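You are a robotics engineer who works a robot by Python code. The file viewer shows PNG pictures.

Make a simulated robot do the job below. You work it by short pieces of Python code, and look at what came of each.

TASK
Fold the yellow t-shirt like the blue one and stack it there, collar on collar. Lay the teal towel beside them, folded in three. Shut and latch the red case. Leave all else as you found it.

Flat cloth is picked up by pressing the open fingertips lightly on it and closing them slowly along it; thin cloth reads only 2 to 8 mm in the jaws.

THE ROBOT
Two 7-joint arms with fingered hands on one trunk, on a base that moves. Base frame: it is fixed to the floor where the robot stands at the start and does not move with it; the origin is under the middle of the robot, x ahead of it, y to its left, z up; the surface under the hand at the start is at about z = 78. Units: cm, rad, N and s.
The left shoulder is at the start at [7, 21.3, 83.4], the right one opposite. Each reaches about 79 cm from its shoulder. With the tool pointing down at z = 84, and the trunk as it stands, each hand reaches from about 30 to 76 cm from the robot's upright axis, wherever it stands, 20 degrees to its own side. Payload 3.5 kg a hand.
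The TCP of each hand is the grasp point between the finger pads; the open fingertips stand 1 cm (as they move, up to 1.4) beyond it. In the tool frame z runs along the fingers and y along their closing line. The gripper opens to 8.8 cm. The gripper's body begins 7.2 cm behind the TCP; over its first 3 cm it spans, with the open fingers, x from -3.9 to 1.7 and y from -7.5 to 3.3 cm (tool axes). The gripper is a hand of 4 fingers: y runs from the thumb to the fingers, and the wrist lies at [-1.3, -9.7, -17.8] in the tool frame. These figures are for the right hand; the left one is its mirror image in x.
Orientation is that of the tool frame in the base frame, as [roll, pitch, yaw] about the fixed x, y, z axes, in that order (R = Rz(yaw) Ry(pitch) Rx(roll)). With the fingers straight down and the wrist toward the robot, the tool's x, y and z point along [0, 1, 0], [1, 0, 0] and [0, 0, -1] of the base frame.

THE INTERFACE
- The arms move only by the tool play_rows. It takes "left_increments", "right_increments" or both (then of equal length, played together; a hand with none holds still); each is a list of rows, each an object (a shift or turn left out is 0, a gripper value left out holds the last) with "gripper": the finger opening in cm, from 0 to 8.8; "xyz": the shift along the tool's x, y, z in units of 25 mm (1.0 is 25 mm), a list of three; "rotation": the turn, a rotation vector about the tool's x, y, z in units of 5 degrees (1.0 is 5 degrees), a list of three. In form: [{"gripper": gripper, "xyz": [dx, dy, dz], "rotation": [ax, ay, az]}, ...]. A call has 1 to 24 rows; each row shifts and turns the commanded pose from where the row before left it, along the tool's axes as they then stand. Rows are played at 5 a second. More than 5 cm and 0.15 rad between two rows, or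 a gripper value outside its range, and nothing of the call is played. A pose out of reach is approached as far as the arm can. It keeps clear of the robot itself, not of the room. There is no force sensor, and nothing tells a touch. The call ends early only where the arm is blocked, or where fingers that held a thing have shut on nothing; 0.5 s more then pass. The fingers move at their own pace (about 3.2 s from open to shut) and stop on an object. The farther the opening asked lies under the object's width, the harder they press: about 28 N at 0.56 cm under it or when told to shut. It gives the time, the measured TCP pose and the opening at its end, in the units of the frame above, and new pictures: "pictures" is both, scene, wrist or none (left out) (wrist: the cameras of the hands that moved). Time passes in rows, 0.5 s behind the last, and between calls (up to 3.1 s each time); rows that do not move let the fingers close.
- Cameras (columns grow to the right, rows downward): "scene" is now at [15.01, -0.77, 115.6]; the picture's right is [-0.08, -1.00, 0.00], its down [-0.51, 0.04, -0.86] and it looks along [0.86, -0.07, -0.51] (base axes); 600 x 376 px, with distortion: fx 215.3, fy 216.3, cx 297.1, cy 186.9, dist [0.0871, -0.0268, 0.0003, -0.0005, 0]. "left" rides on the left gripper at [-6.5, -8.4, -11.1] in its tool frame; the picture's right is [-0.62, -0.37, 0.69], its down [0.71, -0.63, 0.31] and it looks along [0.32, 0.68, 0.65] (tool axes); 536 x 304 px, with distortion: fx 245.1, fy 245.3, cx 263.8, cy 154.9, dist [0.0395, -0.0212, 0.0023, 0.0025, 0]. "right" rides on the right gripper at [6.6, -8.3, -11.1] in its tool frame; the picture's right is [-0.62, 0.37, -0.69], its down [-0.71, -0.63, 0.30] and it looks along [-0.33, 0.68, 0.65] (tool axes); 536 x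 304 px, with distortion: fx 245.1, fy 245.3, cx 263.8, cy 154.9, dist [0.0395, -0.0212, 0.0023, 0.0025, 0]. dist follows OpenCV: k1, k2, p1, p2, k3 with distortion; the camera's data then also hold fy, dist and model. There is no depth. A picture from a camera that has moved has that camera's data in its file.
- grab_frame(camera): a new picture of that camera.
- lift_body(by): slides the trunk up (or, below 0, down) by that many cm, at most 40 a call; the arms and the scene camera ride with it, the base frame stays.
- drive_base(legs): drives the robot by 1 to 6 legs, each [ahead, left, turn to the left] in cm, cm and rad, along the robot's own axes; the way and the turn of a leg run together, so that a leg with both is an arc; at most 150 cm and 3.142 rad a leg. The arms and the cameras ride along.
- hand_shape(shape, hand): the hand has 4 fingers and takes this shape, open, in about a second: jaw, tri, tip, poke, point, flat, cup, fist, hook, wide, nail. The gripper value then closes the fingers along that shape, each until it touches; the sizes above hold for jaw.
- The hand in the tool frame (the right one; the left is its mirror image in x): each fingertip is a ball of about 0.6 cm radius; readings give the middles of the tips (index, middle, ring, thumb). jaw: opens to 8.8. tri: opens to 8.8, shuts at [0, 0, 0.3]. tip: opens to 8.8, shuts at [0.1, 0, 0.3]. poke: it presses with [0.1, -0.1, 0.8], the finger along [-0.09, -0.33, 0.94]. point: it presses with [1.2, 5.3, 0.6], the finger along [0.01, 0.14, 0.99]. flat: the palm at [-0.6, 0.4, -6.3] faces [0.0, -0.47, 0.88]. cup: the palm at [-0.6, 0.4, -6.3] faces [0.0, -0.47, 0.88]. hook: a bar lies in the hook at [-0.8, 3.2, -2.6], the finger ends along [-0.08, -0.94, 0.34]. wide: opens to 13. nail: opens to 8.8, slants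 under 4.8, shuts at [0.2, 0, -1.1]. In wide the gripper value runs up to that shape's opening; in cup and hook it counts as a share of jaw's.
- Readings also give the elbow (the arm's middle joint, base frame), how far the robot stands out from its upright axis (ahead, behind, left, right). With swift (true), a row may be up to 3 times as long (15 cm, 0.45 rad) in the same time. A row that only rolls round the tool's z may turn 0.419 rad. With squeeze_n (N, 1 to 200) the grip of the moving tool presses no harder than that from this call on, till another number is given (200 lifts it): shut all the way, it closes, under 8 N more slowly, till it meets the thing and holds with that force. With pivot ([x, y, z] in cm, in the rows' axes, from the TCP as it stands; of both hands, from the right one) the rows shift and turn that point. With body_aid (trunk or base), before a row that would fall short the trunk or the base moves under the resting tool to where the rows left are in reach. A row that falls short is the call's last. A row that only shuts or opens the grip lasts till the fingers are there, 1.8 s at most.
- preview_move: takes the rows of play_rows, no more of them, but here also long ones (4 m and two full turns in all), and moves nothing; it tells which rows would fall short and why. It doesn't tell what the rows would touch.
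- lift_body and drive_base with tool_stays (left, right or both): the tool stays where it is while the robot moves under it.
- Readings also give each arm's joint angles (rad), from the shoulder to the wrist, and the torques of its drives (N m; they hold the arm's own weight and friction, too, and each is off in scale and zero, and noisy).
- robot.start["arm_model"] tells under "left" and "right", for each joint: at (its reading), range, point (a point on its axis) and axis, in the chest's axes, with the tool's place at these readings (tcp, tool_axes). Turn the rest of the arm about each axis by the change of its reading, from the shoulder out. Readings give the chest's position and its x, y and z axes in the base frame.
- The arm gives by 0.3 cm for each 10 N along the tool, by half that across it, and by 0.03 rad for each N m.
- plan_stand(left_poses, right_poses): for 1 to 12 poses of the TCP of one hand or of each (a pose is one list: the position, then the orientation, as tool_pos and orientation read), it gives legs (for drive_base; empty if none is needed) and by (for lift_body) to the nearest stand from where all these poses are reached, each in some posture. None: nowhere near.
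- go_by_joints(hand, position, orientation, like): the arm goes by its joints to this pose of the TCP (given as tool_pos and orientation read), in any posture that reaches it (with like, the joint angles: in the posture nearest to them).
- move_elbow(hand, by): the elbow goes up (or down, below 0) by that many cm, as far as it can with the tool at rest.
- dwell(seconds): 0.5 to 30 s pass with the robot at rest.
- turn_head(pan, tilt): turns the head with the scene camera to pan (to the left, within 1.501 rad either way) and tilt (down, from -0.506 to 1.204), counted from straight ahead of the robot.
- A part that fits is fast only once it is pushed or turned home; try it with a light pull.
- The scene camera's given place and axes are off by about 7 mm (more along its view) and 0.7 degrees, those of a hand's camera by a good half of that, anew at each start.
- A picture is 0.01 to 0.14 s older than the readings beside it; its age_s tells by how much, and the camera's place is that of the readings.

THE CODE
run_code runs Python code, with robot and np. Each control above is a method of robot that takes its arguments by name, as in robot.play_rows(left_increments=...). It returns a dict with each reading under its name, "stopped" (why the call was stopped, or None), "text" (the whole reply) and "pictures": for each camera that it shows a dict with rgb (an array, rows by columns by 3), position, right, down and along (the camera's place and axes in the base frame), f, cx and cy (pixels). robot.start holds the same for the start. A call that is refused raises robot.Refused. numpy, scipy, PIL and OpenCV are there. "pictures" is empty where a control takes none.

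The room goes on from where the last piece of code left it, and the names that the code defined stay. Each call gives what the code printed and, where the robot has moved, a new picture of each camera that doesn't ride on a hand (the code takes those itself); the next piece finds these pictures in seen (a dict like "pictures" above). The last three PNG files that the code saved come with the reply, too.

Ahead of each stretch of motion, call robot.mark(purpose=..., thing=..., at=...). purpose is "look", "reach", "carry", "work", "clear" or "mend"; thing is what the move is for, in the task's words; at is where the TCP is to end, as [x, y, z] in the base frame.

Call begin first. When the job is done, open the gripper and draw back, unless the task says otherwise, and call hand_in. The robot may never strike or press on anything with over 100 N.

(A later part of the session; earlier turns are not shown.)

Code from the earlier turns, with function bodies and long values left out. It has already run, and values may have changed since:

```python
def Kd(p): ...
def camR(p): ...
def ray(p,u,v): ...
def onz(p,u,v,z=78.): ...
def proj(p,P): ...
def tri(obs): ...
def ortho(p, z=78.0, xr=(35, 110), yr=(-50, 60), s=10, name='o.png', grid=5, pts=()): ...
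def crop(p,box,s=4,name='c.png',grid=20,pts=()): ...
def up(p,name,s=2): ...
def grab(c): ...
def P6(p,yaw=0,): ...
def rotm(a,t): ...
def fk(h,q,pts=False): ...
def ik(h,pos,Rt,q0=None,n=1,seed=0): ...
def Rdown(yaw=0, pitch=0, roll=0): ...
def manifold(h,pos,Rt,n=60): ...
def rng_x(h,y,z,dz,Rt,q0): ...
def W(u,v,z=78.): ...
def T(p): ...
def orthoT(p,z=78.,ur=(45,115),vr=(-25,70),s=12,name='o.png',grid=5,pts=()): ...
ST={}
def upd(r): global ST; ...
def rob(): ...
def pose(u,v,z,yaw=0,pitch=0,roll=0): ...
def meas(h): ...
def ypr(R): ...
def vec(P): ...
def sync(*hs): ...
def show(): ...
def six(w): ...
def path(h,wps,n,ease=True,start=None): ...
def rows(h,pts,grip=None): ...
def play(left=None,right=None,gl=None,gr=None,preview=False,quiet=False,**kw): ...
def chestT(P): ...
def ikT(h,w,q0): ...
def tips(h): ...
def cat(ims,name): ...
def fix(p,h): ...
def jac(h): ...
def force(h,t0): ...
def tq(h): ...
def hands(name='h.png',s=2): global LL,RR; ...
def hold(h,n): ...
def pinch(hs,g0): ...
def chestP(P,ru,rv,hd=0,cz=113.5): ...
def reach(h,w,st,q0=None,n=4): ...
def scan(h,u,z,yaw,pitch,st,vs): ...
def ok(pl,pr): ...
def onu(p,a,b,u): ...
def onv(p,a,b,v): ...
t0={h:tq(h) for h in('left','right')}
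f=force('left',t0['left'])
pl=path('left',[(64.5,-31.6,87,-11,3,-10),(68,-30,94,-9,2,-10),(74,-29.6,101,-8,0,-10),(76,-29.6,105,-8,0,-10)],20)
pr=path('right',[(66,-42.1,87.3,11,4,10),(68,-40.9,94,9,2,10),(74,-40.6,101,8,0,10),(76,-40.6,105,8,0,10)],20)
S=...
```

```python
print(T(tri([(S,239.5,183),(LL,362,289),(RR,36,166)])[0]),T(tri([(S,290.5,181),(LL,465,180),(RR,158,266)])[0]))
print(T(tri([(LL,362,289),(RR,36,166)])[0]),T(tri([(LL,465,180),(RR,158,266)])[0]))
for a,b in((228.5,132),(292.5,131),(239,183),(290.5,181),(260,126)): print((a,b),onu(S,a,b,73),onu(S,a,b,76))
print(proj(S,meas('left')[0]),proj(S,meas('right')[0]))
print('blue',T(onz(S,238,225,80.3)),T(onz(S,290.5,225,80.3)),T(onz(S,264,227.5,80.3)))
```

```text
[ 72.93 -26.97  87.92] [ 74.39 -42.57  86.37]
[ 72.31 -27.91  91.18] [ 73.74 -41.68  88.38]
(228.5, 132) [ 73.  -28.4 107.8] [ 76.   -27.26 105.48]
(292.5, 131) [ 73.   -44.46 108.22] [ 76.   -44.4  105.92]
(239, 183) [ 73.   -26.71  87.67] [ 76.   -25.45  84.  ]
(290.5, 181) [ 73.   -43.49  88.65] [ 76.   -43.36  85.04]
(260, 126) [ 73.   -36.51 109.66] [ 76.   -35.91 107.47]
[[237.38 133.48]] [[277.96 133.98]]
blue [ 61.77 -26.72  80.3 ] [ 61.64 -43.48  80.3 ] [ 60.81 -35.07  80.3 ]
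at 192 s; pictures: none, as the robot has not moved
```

```python
robot.mark(purpose='carry',thing='folded yellow t-shirt onto the blue one',at=list(W(64,-29.4,85)))
base=[(81,103.5,3),(83.6,100.5,5),(84,97.3,6)]
base2=[(78,96.8,8),(72.5,94.3,11),(67.3,89.6,14),(64.8,85.8,15)]
def two(b): return [(u,-29.4,z,-8,p,-10) for u,z,p in b],[(u,-40.4,z,8,p,10) for u,z,p in b]
wl,wr=two(base);pl=path('left',wl,11);pr=path('right',wr,11)
wl,wr=two(base2);pl2=path('left',wl,18,True,pl[-1]);pr2=path('right',wr,18,True,pr[-1])
if ok(pl+pl2[:13],pr+pr2[:13]):
    play(pl,pr,quiet=True);S=grab('scene');crop(S,(190,80,350,250),6,'l.png')
    if ok(pl2,pr2):
        play(pl2,pr2)
        LL=fix(grab('left'),'left');up(LL,'r.png');S=grab('scene');crop(S,(190,120,350,260),6,'a.png')
```

```text
left meas [ 64.86 -29.26  85.76  -7.9   14.82 -10.2 ] cmd [ 64.8 -29.4  85.8  -8.   15.  -10. ] grip 0.65 
    q [1.99, 0.836, 0.583, 2.168, 0.079, 0.712, -0.864] tq [10.45, -2.03, 4.5, 0.23, -0.75, 0.62, -0.01]
right meas [ 64.8  -40.32  85.7    8.02  14.89   9.79] cmd [ 64.8 -40.4  85.8   8.   15.   10. ] grip 0.78 
    q [1.81, 0.079, 1.012, 1.881, 0.836, 0.841, 0.017] tq [16.77, 1.27, 4.3, -0.85, 0.02, 0.37, 0.02]
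t 199.1 robot [ 14.89 -45.45   0.  ] chest z 113.58 stopped None
at 199 s; pictures: scene, l.png, r.png, a.png
```

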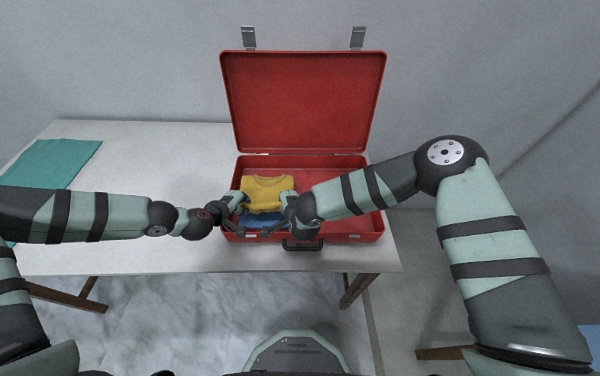

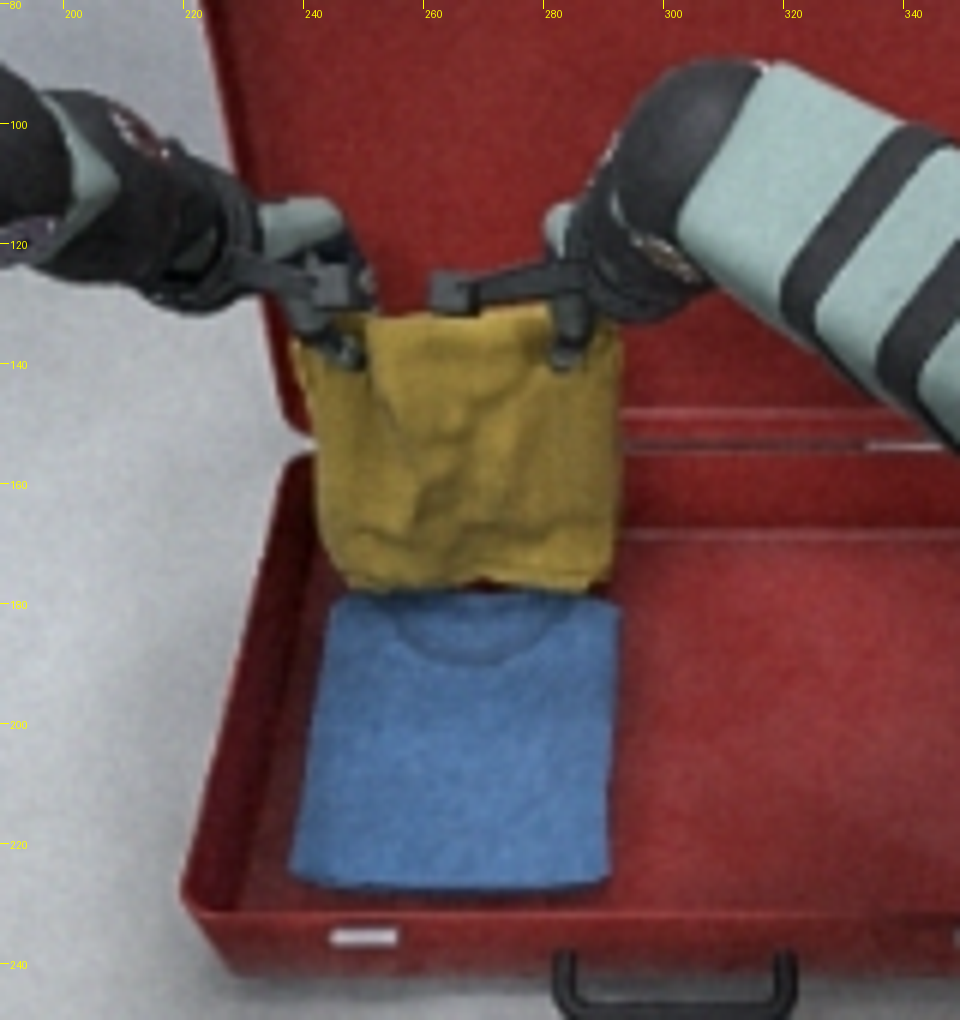

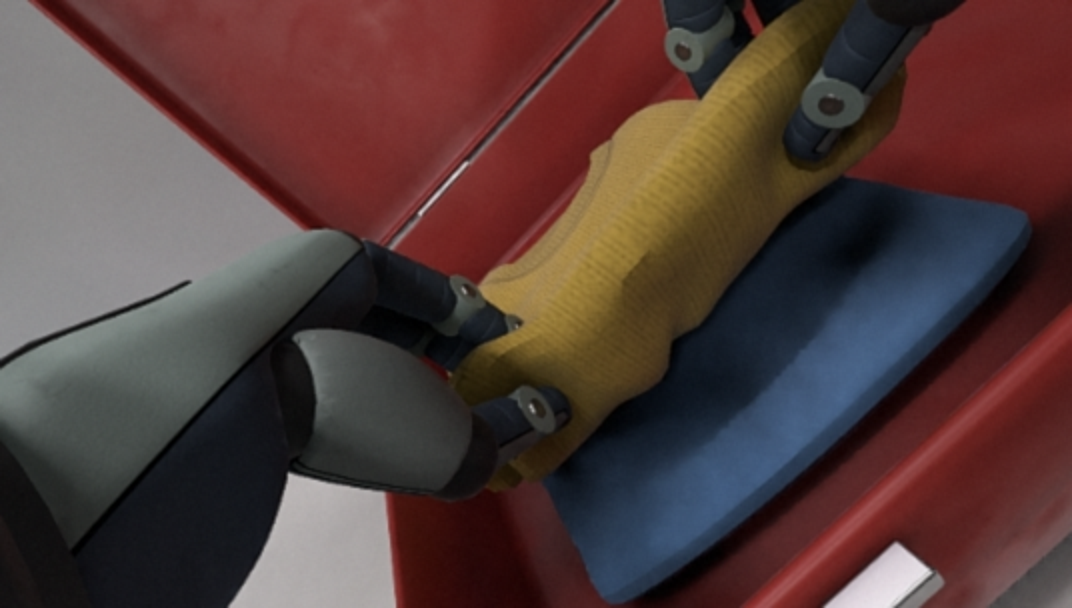

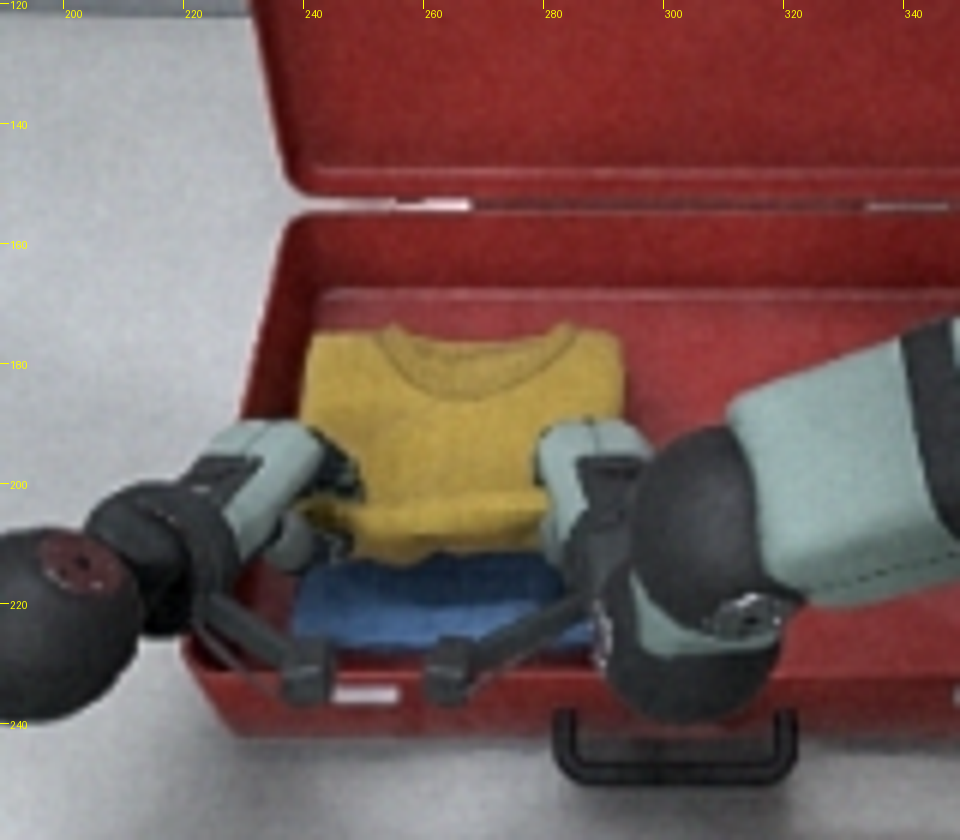

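```python
wl,wr=two([(63.7,84.9,12)])
play(path('left',wl,4),path('right',wr,4),quiet=True)
robot.mark(purpose='clear',thing='folded yellow t-shirt',at=list(W(59,-25,94)))
def mir(w,c=-34.9): return [(u,2*c-v,z,-y,p,-ro) for u,v,z,y,p,ro in w]
wl=[(63.8,-29.4,84.9,-10,3,-10),(63.6,-29.3,85.2,-14,-10,-10)]
wl2=[(61.4,-29.2,85.8,-18,-20,-10),(60,-29,87.2,-18,-20,-10),(59,-24,94,-15,-10,-5)]
pl=path('left',wl,8,False);pl+=path('left',wl2,11,False,pl[-1])
pr=path('right',mir(wl),8,False);pr+=path('right',mir(wl2),11,False,pr[-1])
if ok(pl,pr):
    play(pl,pr,3.8,3.8)
    hands();S=grab('scene');crop(S,(190,120,350,260),6,'a.png')
```

```text
left meas [ 59.   -23.84  93.94 -14.91  -9.96  -5.12] cmd [ 59. -24.  94. -15. -10.  -5.] grip 3.87 
    q [2.499, 0.84, 0.572, 2.187, 0.712, -0.005, -0.599] tq [9.21, -4.68, 4.7, -2.02, -0.55, 0.23, -0.03]
right meas [ 58.95 -45.64  93.95  14.91 -10.31   5.12] cmd [ 59.  -45.8  94.   15.  -10.    5. ] grip 3.85 
    q [2.096, 0.274, 1.187, 1.99, 1.021, 0.089, -0.08] tq [14.75, 0.15, 4.75, -2.07, -0.2, 0.21, 0.03]
t 205.5 robot [ 14.89 -45.45   0.  ] chest z 113.44 stopped None
at 206 s; pictures: scene, l.png, r.png, a.png
```

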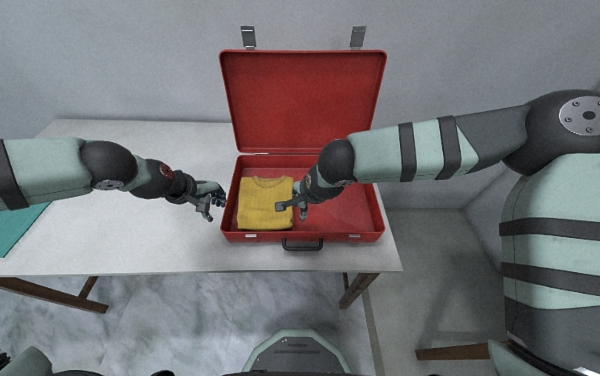

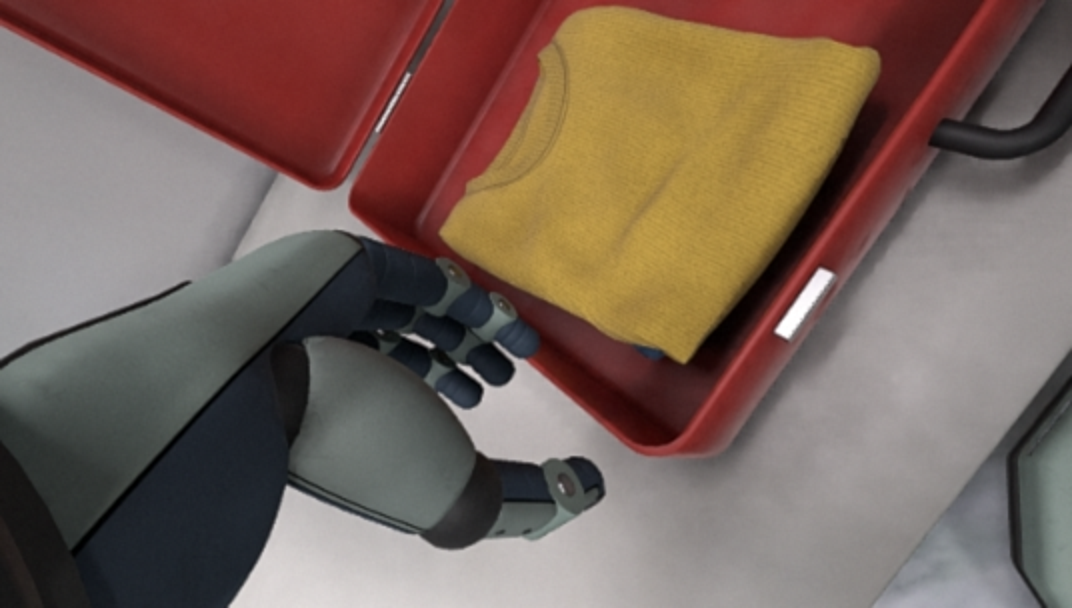

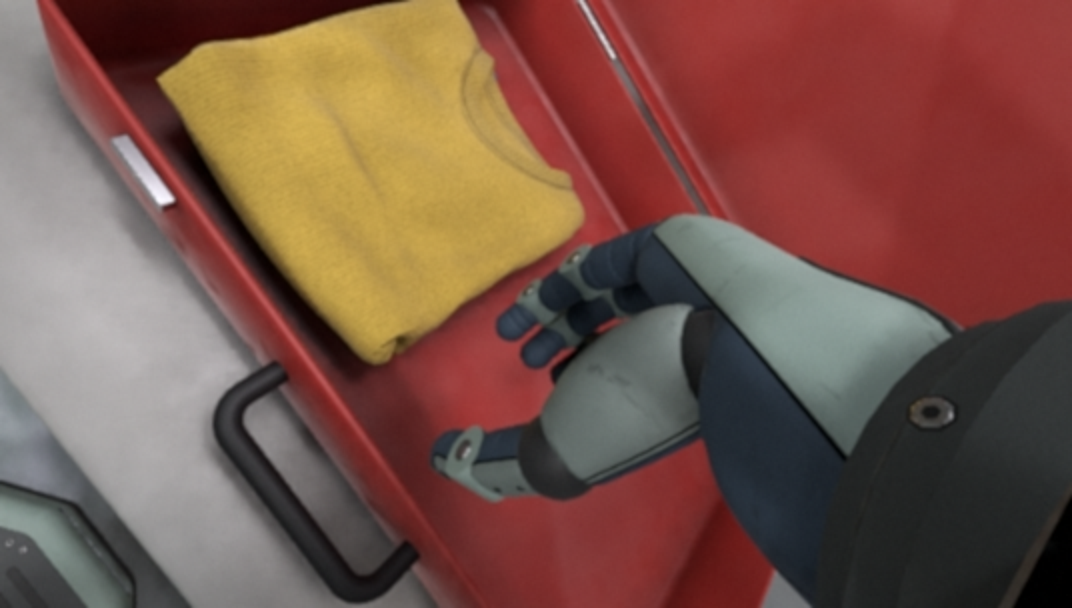

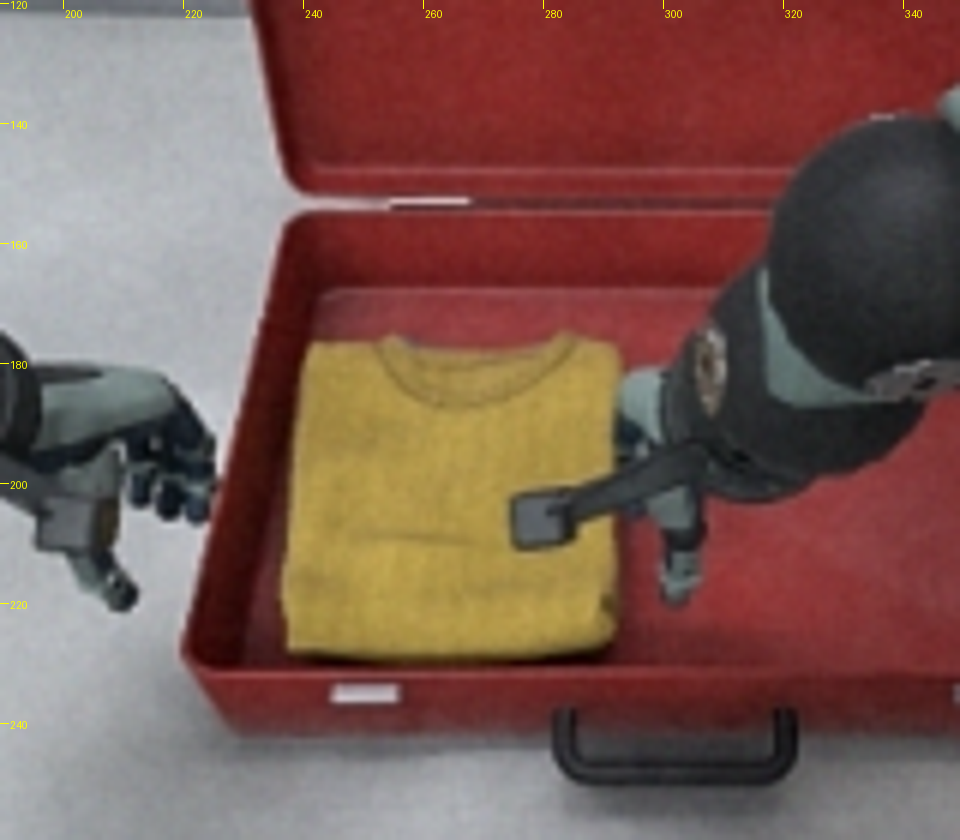

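```python
S10=S
robot.mark(purpose='reach',thing='teal towel: near edge',at=list(W(55.8,60,79.4)))
r=upd(robot.drive_base(legs=[[-7,93.5,0]]));sync();show()
S=grab('scene');S11=S;orthoT(S,78.4,(42,112),(25,80),14,'a.png',1);up(S,'b.png')
```

```text
left meas [ 51.37  68.98  93.95 -14.23  -9.96  -5.12] cmd [ 51.37  68.98  93.95 -14.23  -9.96  -5.12] grip 3.87 
    q [2.498, 0.836, 0.574, 2.187, 0.712, -0.003, -0.593] tq [9.53, -4.39, 4.72, -1.73, -0.53, 0.3, -0.05]
right meas [51.58 47.21 93.94 15.52 -9.97  4.83] cmd [51.58 47.21 93.94 15.52 -9.97  4.83] grip 3.85 
    q [2.098, 0.276, 1.185, 1.997, 1.023, 0.096, -0.079] tq [15.08, 0.74, 4.7, -1.65, -0.14, 0.24, 0.06]
t 210.6 robot [ 7.3  46.88  0.01] chest z 113.45 stopped None
at 211 s; pictures: scene, a.png, b.png
```

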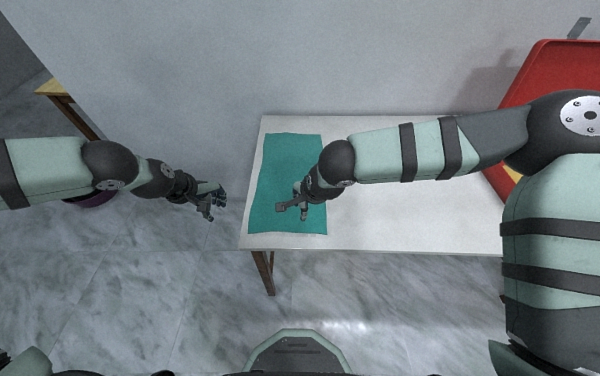

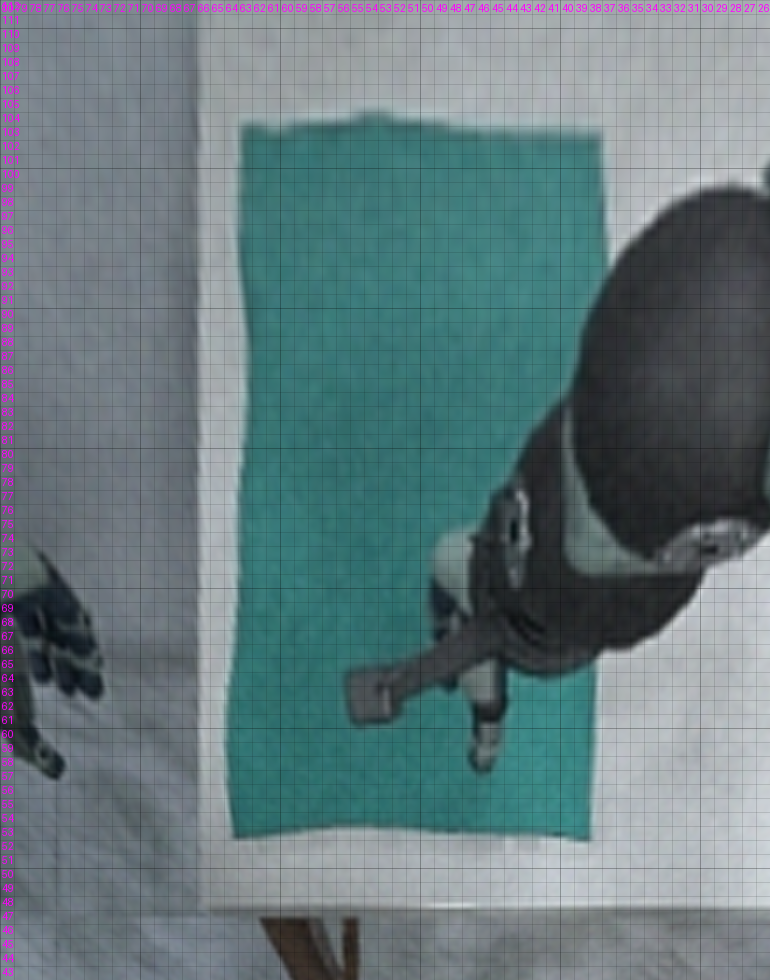

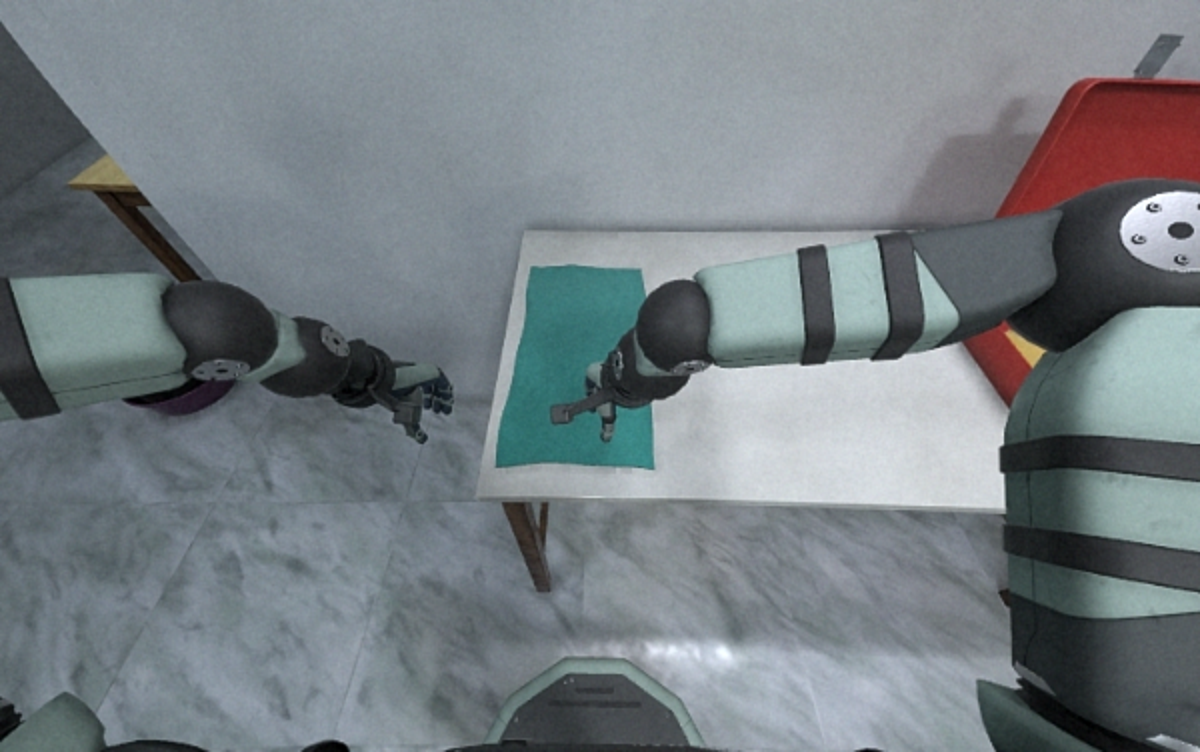

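```python
print('leg foot',T(onz(S,267,295,0)),T(onz(S,276,295,0)))
pl=path('left',[(55.3,59.6,82.5,0,1.5,0)],10);pr=path('right',[(55.3,41.4,82.5,0,0.5,0)],10)
if ok(pl,pr):
    play(pl,pr,3.4,3.4)
    hands()
    A=orthoT(LL,78.5,(46,70),(46,70),25,None,1,[T(t) for t in tips('left')]);B=orthoT(RR,78.5,(46,70),(32,56),25,None,1,[T(t) for t in tips('right')])
    cat([A,B],'c.png')
```

```text
leg foot [51.3  65.02  0.  ] [51.31 59.68  0.  ]
left meas [55.44 59.72 82.45 -0.1   1.64  0.06] cmd [55.3 59.6 82.5 -0.   1.5  0. ] grip 3.54 
    q [2.009, 0.312, 0.674, 2.073, 0.737, 0.623, 0.005] tq [12.19, 0.34, 3.23, -0.92, -0.07, 0.54, -0.09]
right meas [55.47 41.38 82.53  0.01  0.44  0.  ] cmd [55.3 41.4 82.5 -0.   0.5  0. ] grip 3.48 
    q [1.861, 0.197, 0.944, 1.95, 1.035, 0.583, 0.147] tq [16.32, -0.81, 4.32, -0.94, 0.07, 0.32, 0.05]
t 213.8 robot [ 7.31 46.83  0.01] chest z 113.51 stopped None
at 214 s; pictures: scene, l.png, r.png, c.png
```

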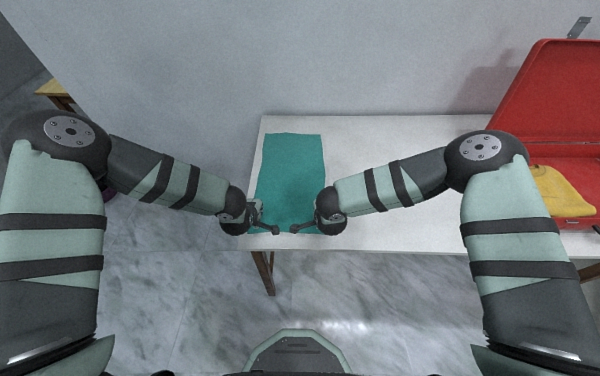

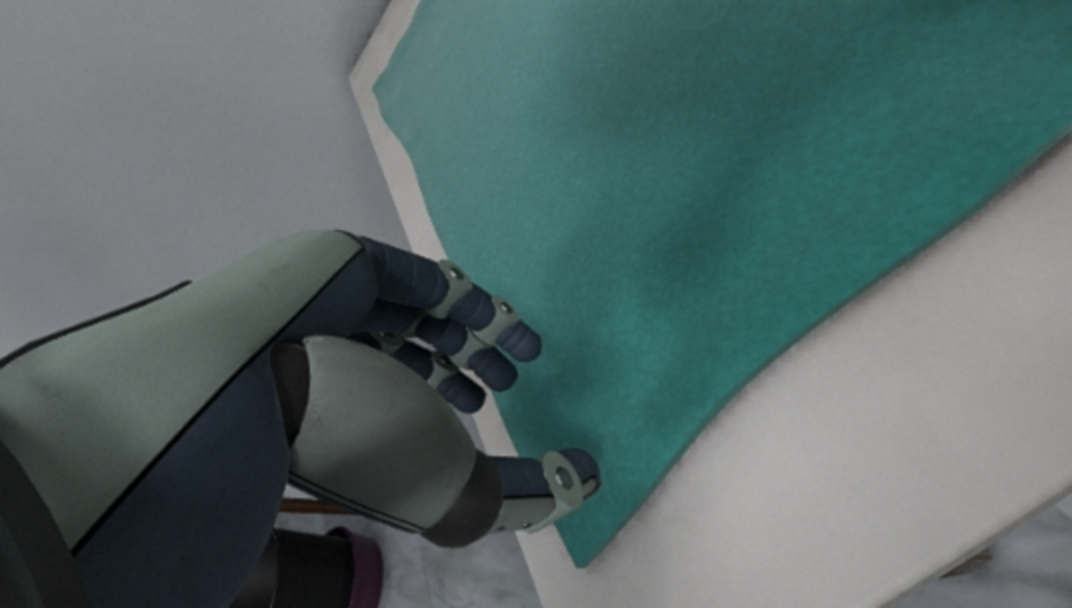

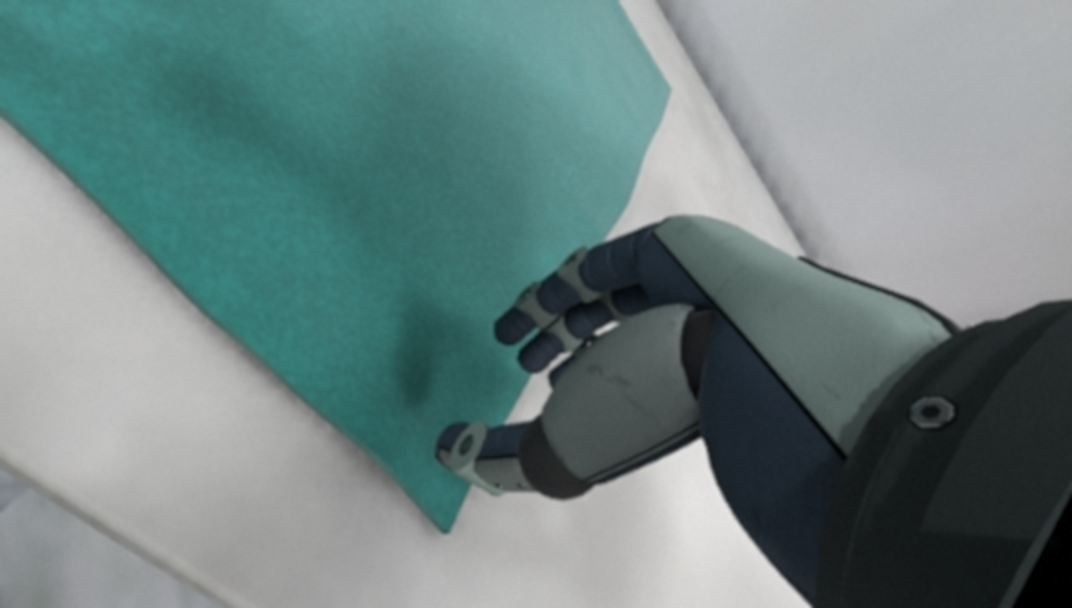

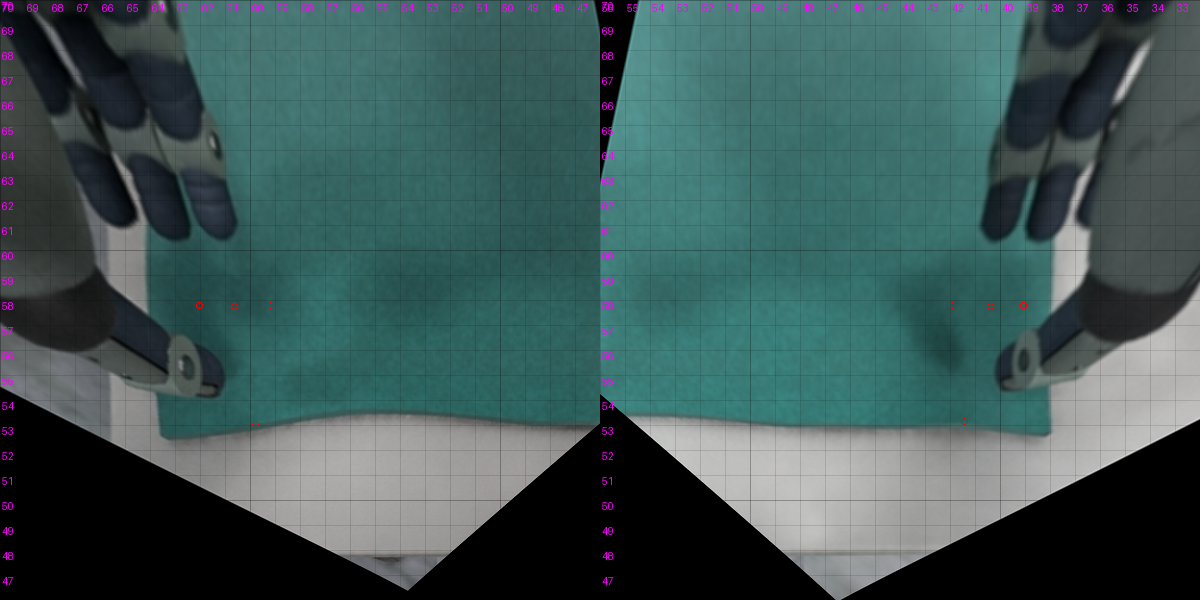

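```python
t0={h:tq(h) for h in('left','right')}
play(path('left',[(55.4,59.9,79.2,0,1.5)],6),path('right',[(55.4,41.4,79.2,0,0.5)],6))
F={h:force(h,t0[h]) for h in t0};print(F)
if all(79.35<vec(meas(h))[2]<79.9 for h in t0): pinch(['left','right'],3.4)
hands();S=grab('scene');orthoT(S,78.4,(42,112),(25,80),14,'a.png',1)
```

```text
left meas [55.5  59.91 79.47 -0.11  1.81  0.11] cmd [55.4 59.9 79.2 -0.   1.5  0. ] grip 3.56 
    q [1.918, 0.312, 0.653, 2.018, 0.682, 0.681, -0.051] tq [10.42, -0.36, 2.37, -0.42, 0.15, 0.01, -0.06]
right meas [55.49 41.41 79.39  0.07  0.61  0.11] cmd [55.4 41.4 79.2 -0.   0.5  0. ] grip 3.51 
    q [1.785, 0.175, 0.897, 1.892, 0.97, 0.639, 0.11] tq [14.0, -0.65, 3.61, -0.61, 0.02, -0.08, -0.02]
t 215.5 robot [ 7.31 46.83  0.01] chest z 113.47 stopped None
{'left': array([0.15, 0.43, 4.43]), 'right': array([-0.44, -0.36,  5.47])}
left meas [55.56 59.91 79.6   0.01  1.98  0.  ] cmd [55.4 59.9 79.2 -0.   1.5  0. ] grip 0.0 
    q [1.92, 0.312, 0.653, 2.018, 0.682, 0.682, -0.051] tq [9.26, -0.12, 1.62, 0.54, 0.06, -0.42, -0.14]
right meas [55.47 41.43 79.43  0.07  0.61  0.11] cmd [55.4 41.4 79.2 -0.   0.5  0. ] grip 0.26 
    q [1.787, 0.175, 0.897, 1.892, 0.97, 0.639, 0.11] tq [13.98, -0.22, 3.29, -0.45, 0.12, -0.08, -0.02]
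t 218.6 robot [ 7.31 46.83  0.01] chest z 113.46 stopped None
at 219 s; pictures: scene, l.png, r.png, a.png
```

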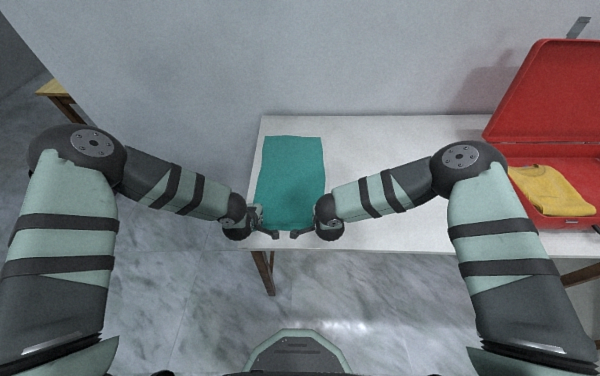

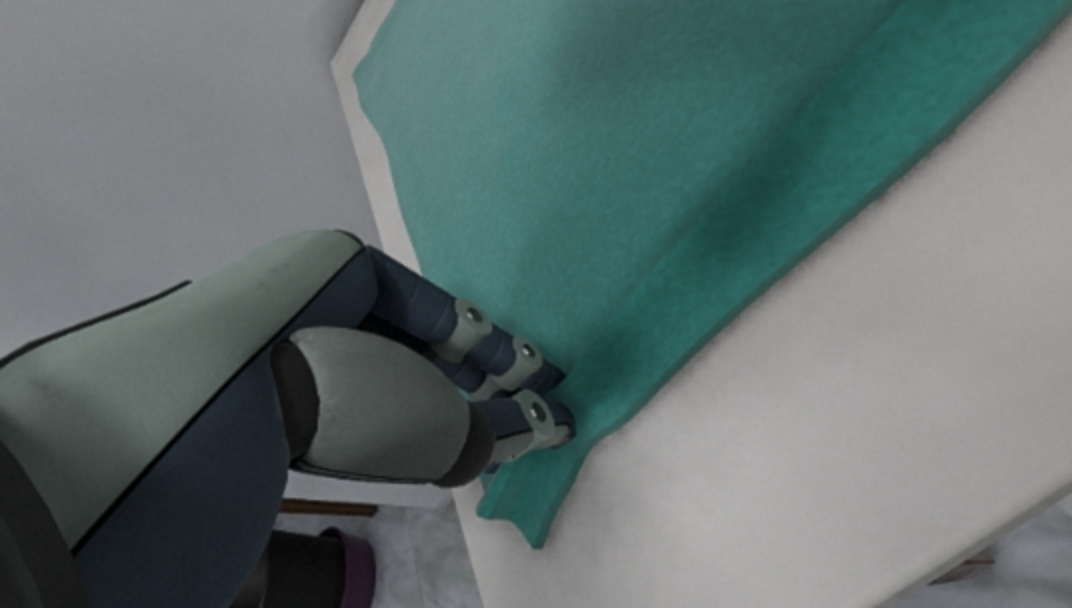

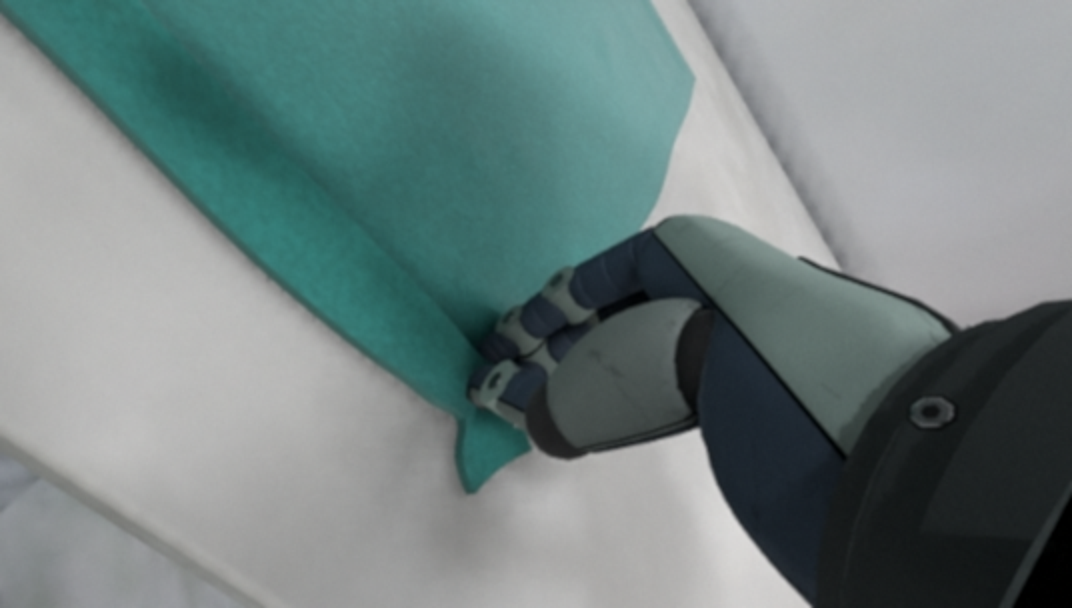

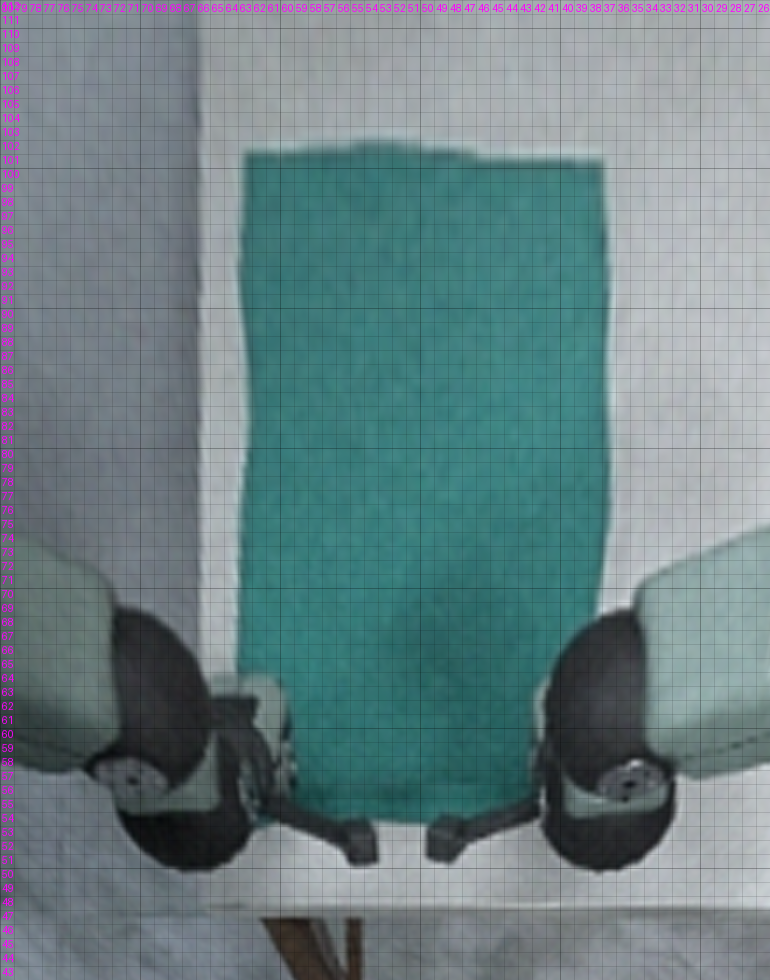

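```python
robot.mark(purpose='work',thing='teal towel: fold the near third over',at=list(W(46,59.9,81.3)))
pl=path('left',[(54.8,59.9,80.5,0,0),(52.5,59.9,81.5,0,0)],5);pr=path('right',[(54.8,41.4,80.5,0,0),(52.5,41.4,81.5,0,0)],5)
play(pl,pr);print(ST['left_fingertips'],ST['right_fingertips'])
hands();S=grab('scene');orthoT(S,78.4,(42,112),(25,80),14,'a.png',1)
```

```text
left meas [52.53 59.9  81.46  0.01 -0.02 -0.06] cmd [52.5 59.9 81.5  0.  -0.   0. ] grip 0.0 
    q [1.995, 0.314, 0.674, 2.154, 0.775, 0.67, 0.075] tq [11.73, -0.37, 3.2, 0.02, 0.17, 0.52, -0.07]
right meas [52.66 41.38 81.5   0.01  0.09  0.  ] cmd [52.5 41.4 81.5  0.  -0.   0. ] grip 0.26 
    q [1.848, 0.161, 0.93, 2.033, 1.087, 0.63, 0.276] tq [15.07, -0.01, 4.06, -0.61, 0.23, 0.3, 0.02]
t 220.7 robot [ 7.31 46.83  0.01] chest z 113.46 stopped None
[[-0.55, 0.58, 0.42], [0.89, 0.3, 0.46], [2.31, -0.11, 0.03], [-0.1, -0.56, 0.32]] [[0.53, 0.9, 0.45], [-0.75, 0.54, 0.23], [-2.32, 0.21, -0.02], [0.31, -0.27, 0.07]]
at 221 s; pictures: scene, l.png, r.png, a.png
```

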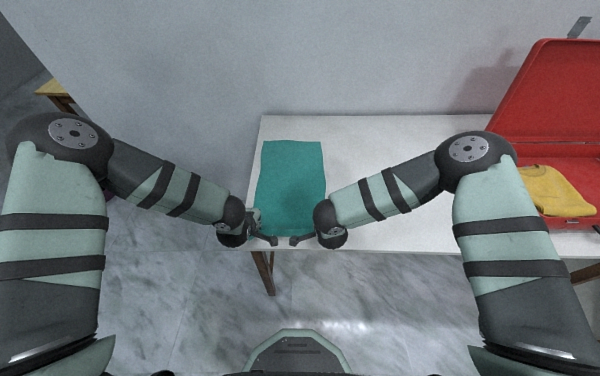

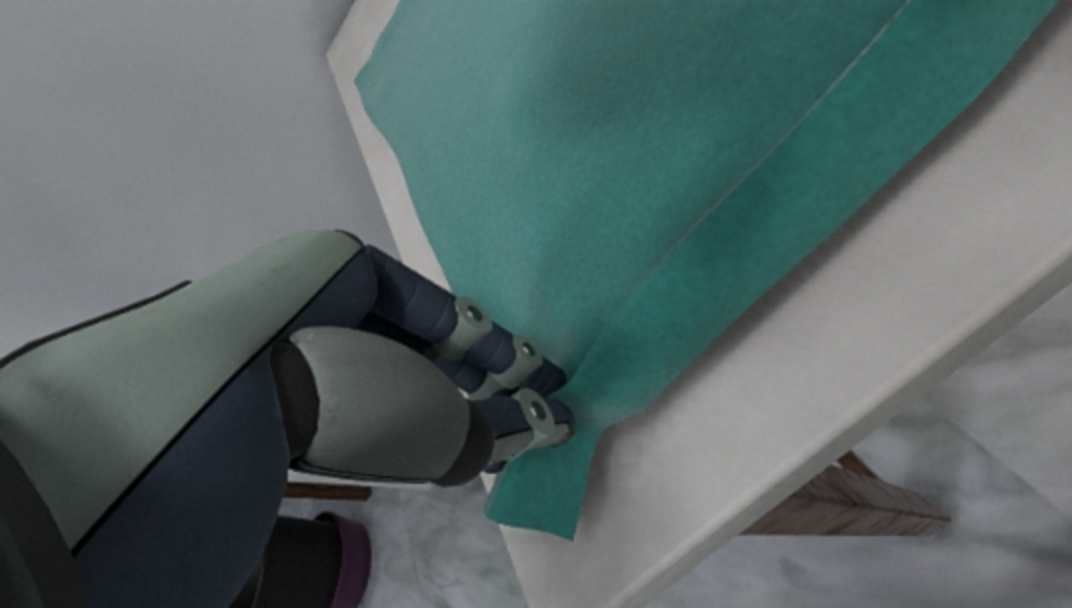

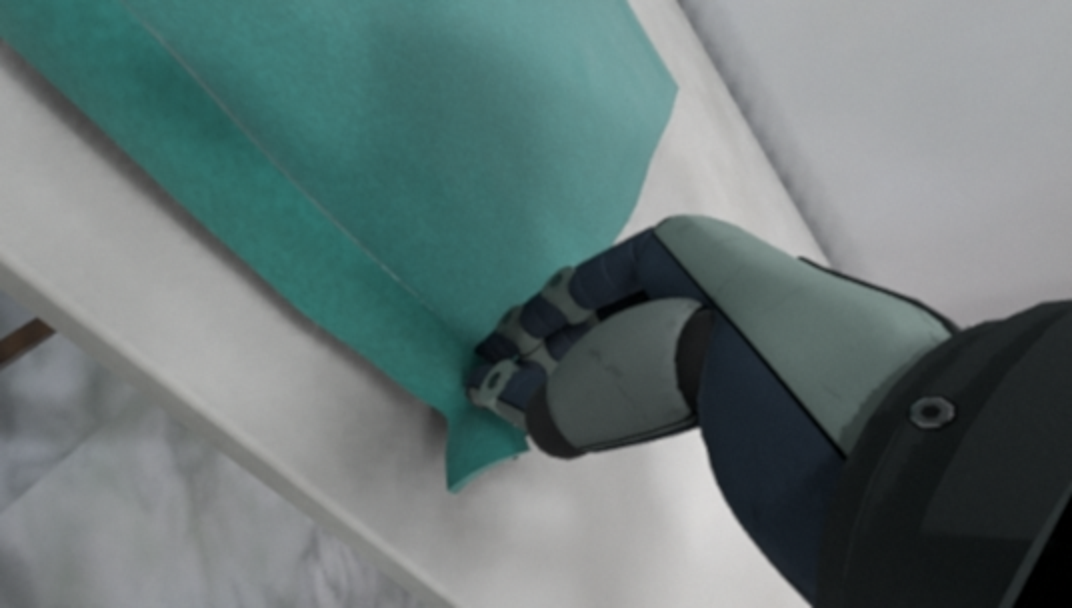

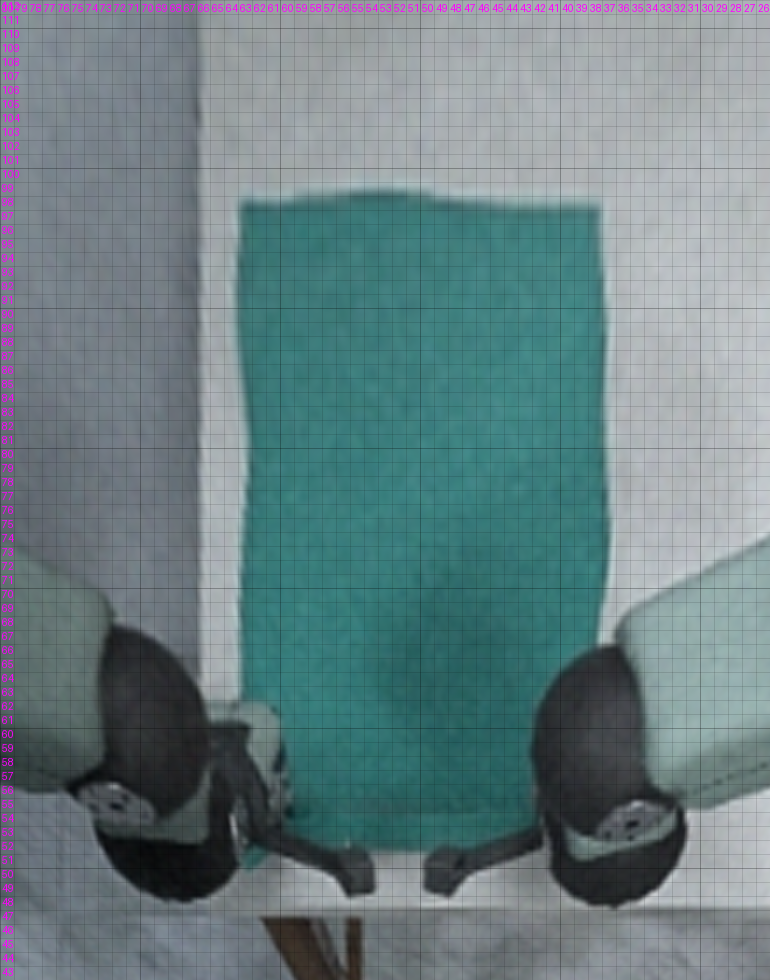

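```python
def both(w,vl=59.9,vr=41.4): return [(u,vl,z,0,p) for u,z,p in w],[(u,vr,z,0,p) for u,z,p in w]
wl,wr=both([(46.3,81.3,0)]);pl=path('left',wl,6);pr=path('right',wr,6)
wl,wr=both([(49.5,85.7,-4),(57,88.8,-13),(64.5,86.3,-22),(68,81.7,-28)])
pl+=path('left',wl,18,True,pl[-1]);pr+=path('right',wr,18,True,pr[-1])
robot.mark(purpose='work',thing='teal towel: fold the near third over',at=list(W(68,59.9,81.7)))
if ok(pl,pr):
    play(pl,pr)
    hands();S=grab('scene');orthoT(S,78.5,(45,100),(25,80),16,'a.png',1)
```

```text
left meas [ 68.01  59.89  81.64  -0.22 -28.17  -0.13] cmd [ 68.   59.9  81.7  -0.  -28.   -0. ] grip 0.0 
    q [1.74, -0.007, 0.567, 0.806, 0.726, -0.634, -0.483] tq [17.31, 1.62, 0.83, -3.72, 0.31, 0.38, -0.14]
right meas [ 68.14  41.43  81.75   0.1  -27.77   0.06] cmd [ 68.   41.4  81.7  -0.  -28.   -0. ] grip 0.26 
    q [1.646, -0.188, 0.628, 0.555, 0.88, -0.681, -0.518] tq [20.26, 0.25, 1.03, -3.51, 0.22, 0.16, -0.05]
t 227.1 robot [ 7.31 46.83  0.01] chest z 113.43 stopped None
at 227 s; pictures: scene, l.png, r.png, a.png
```

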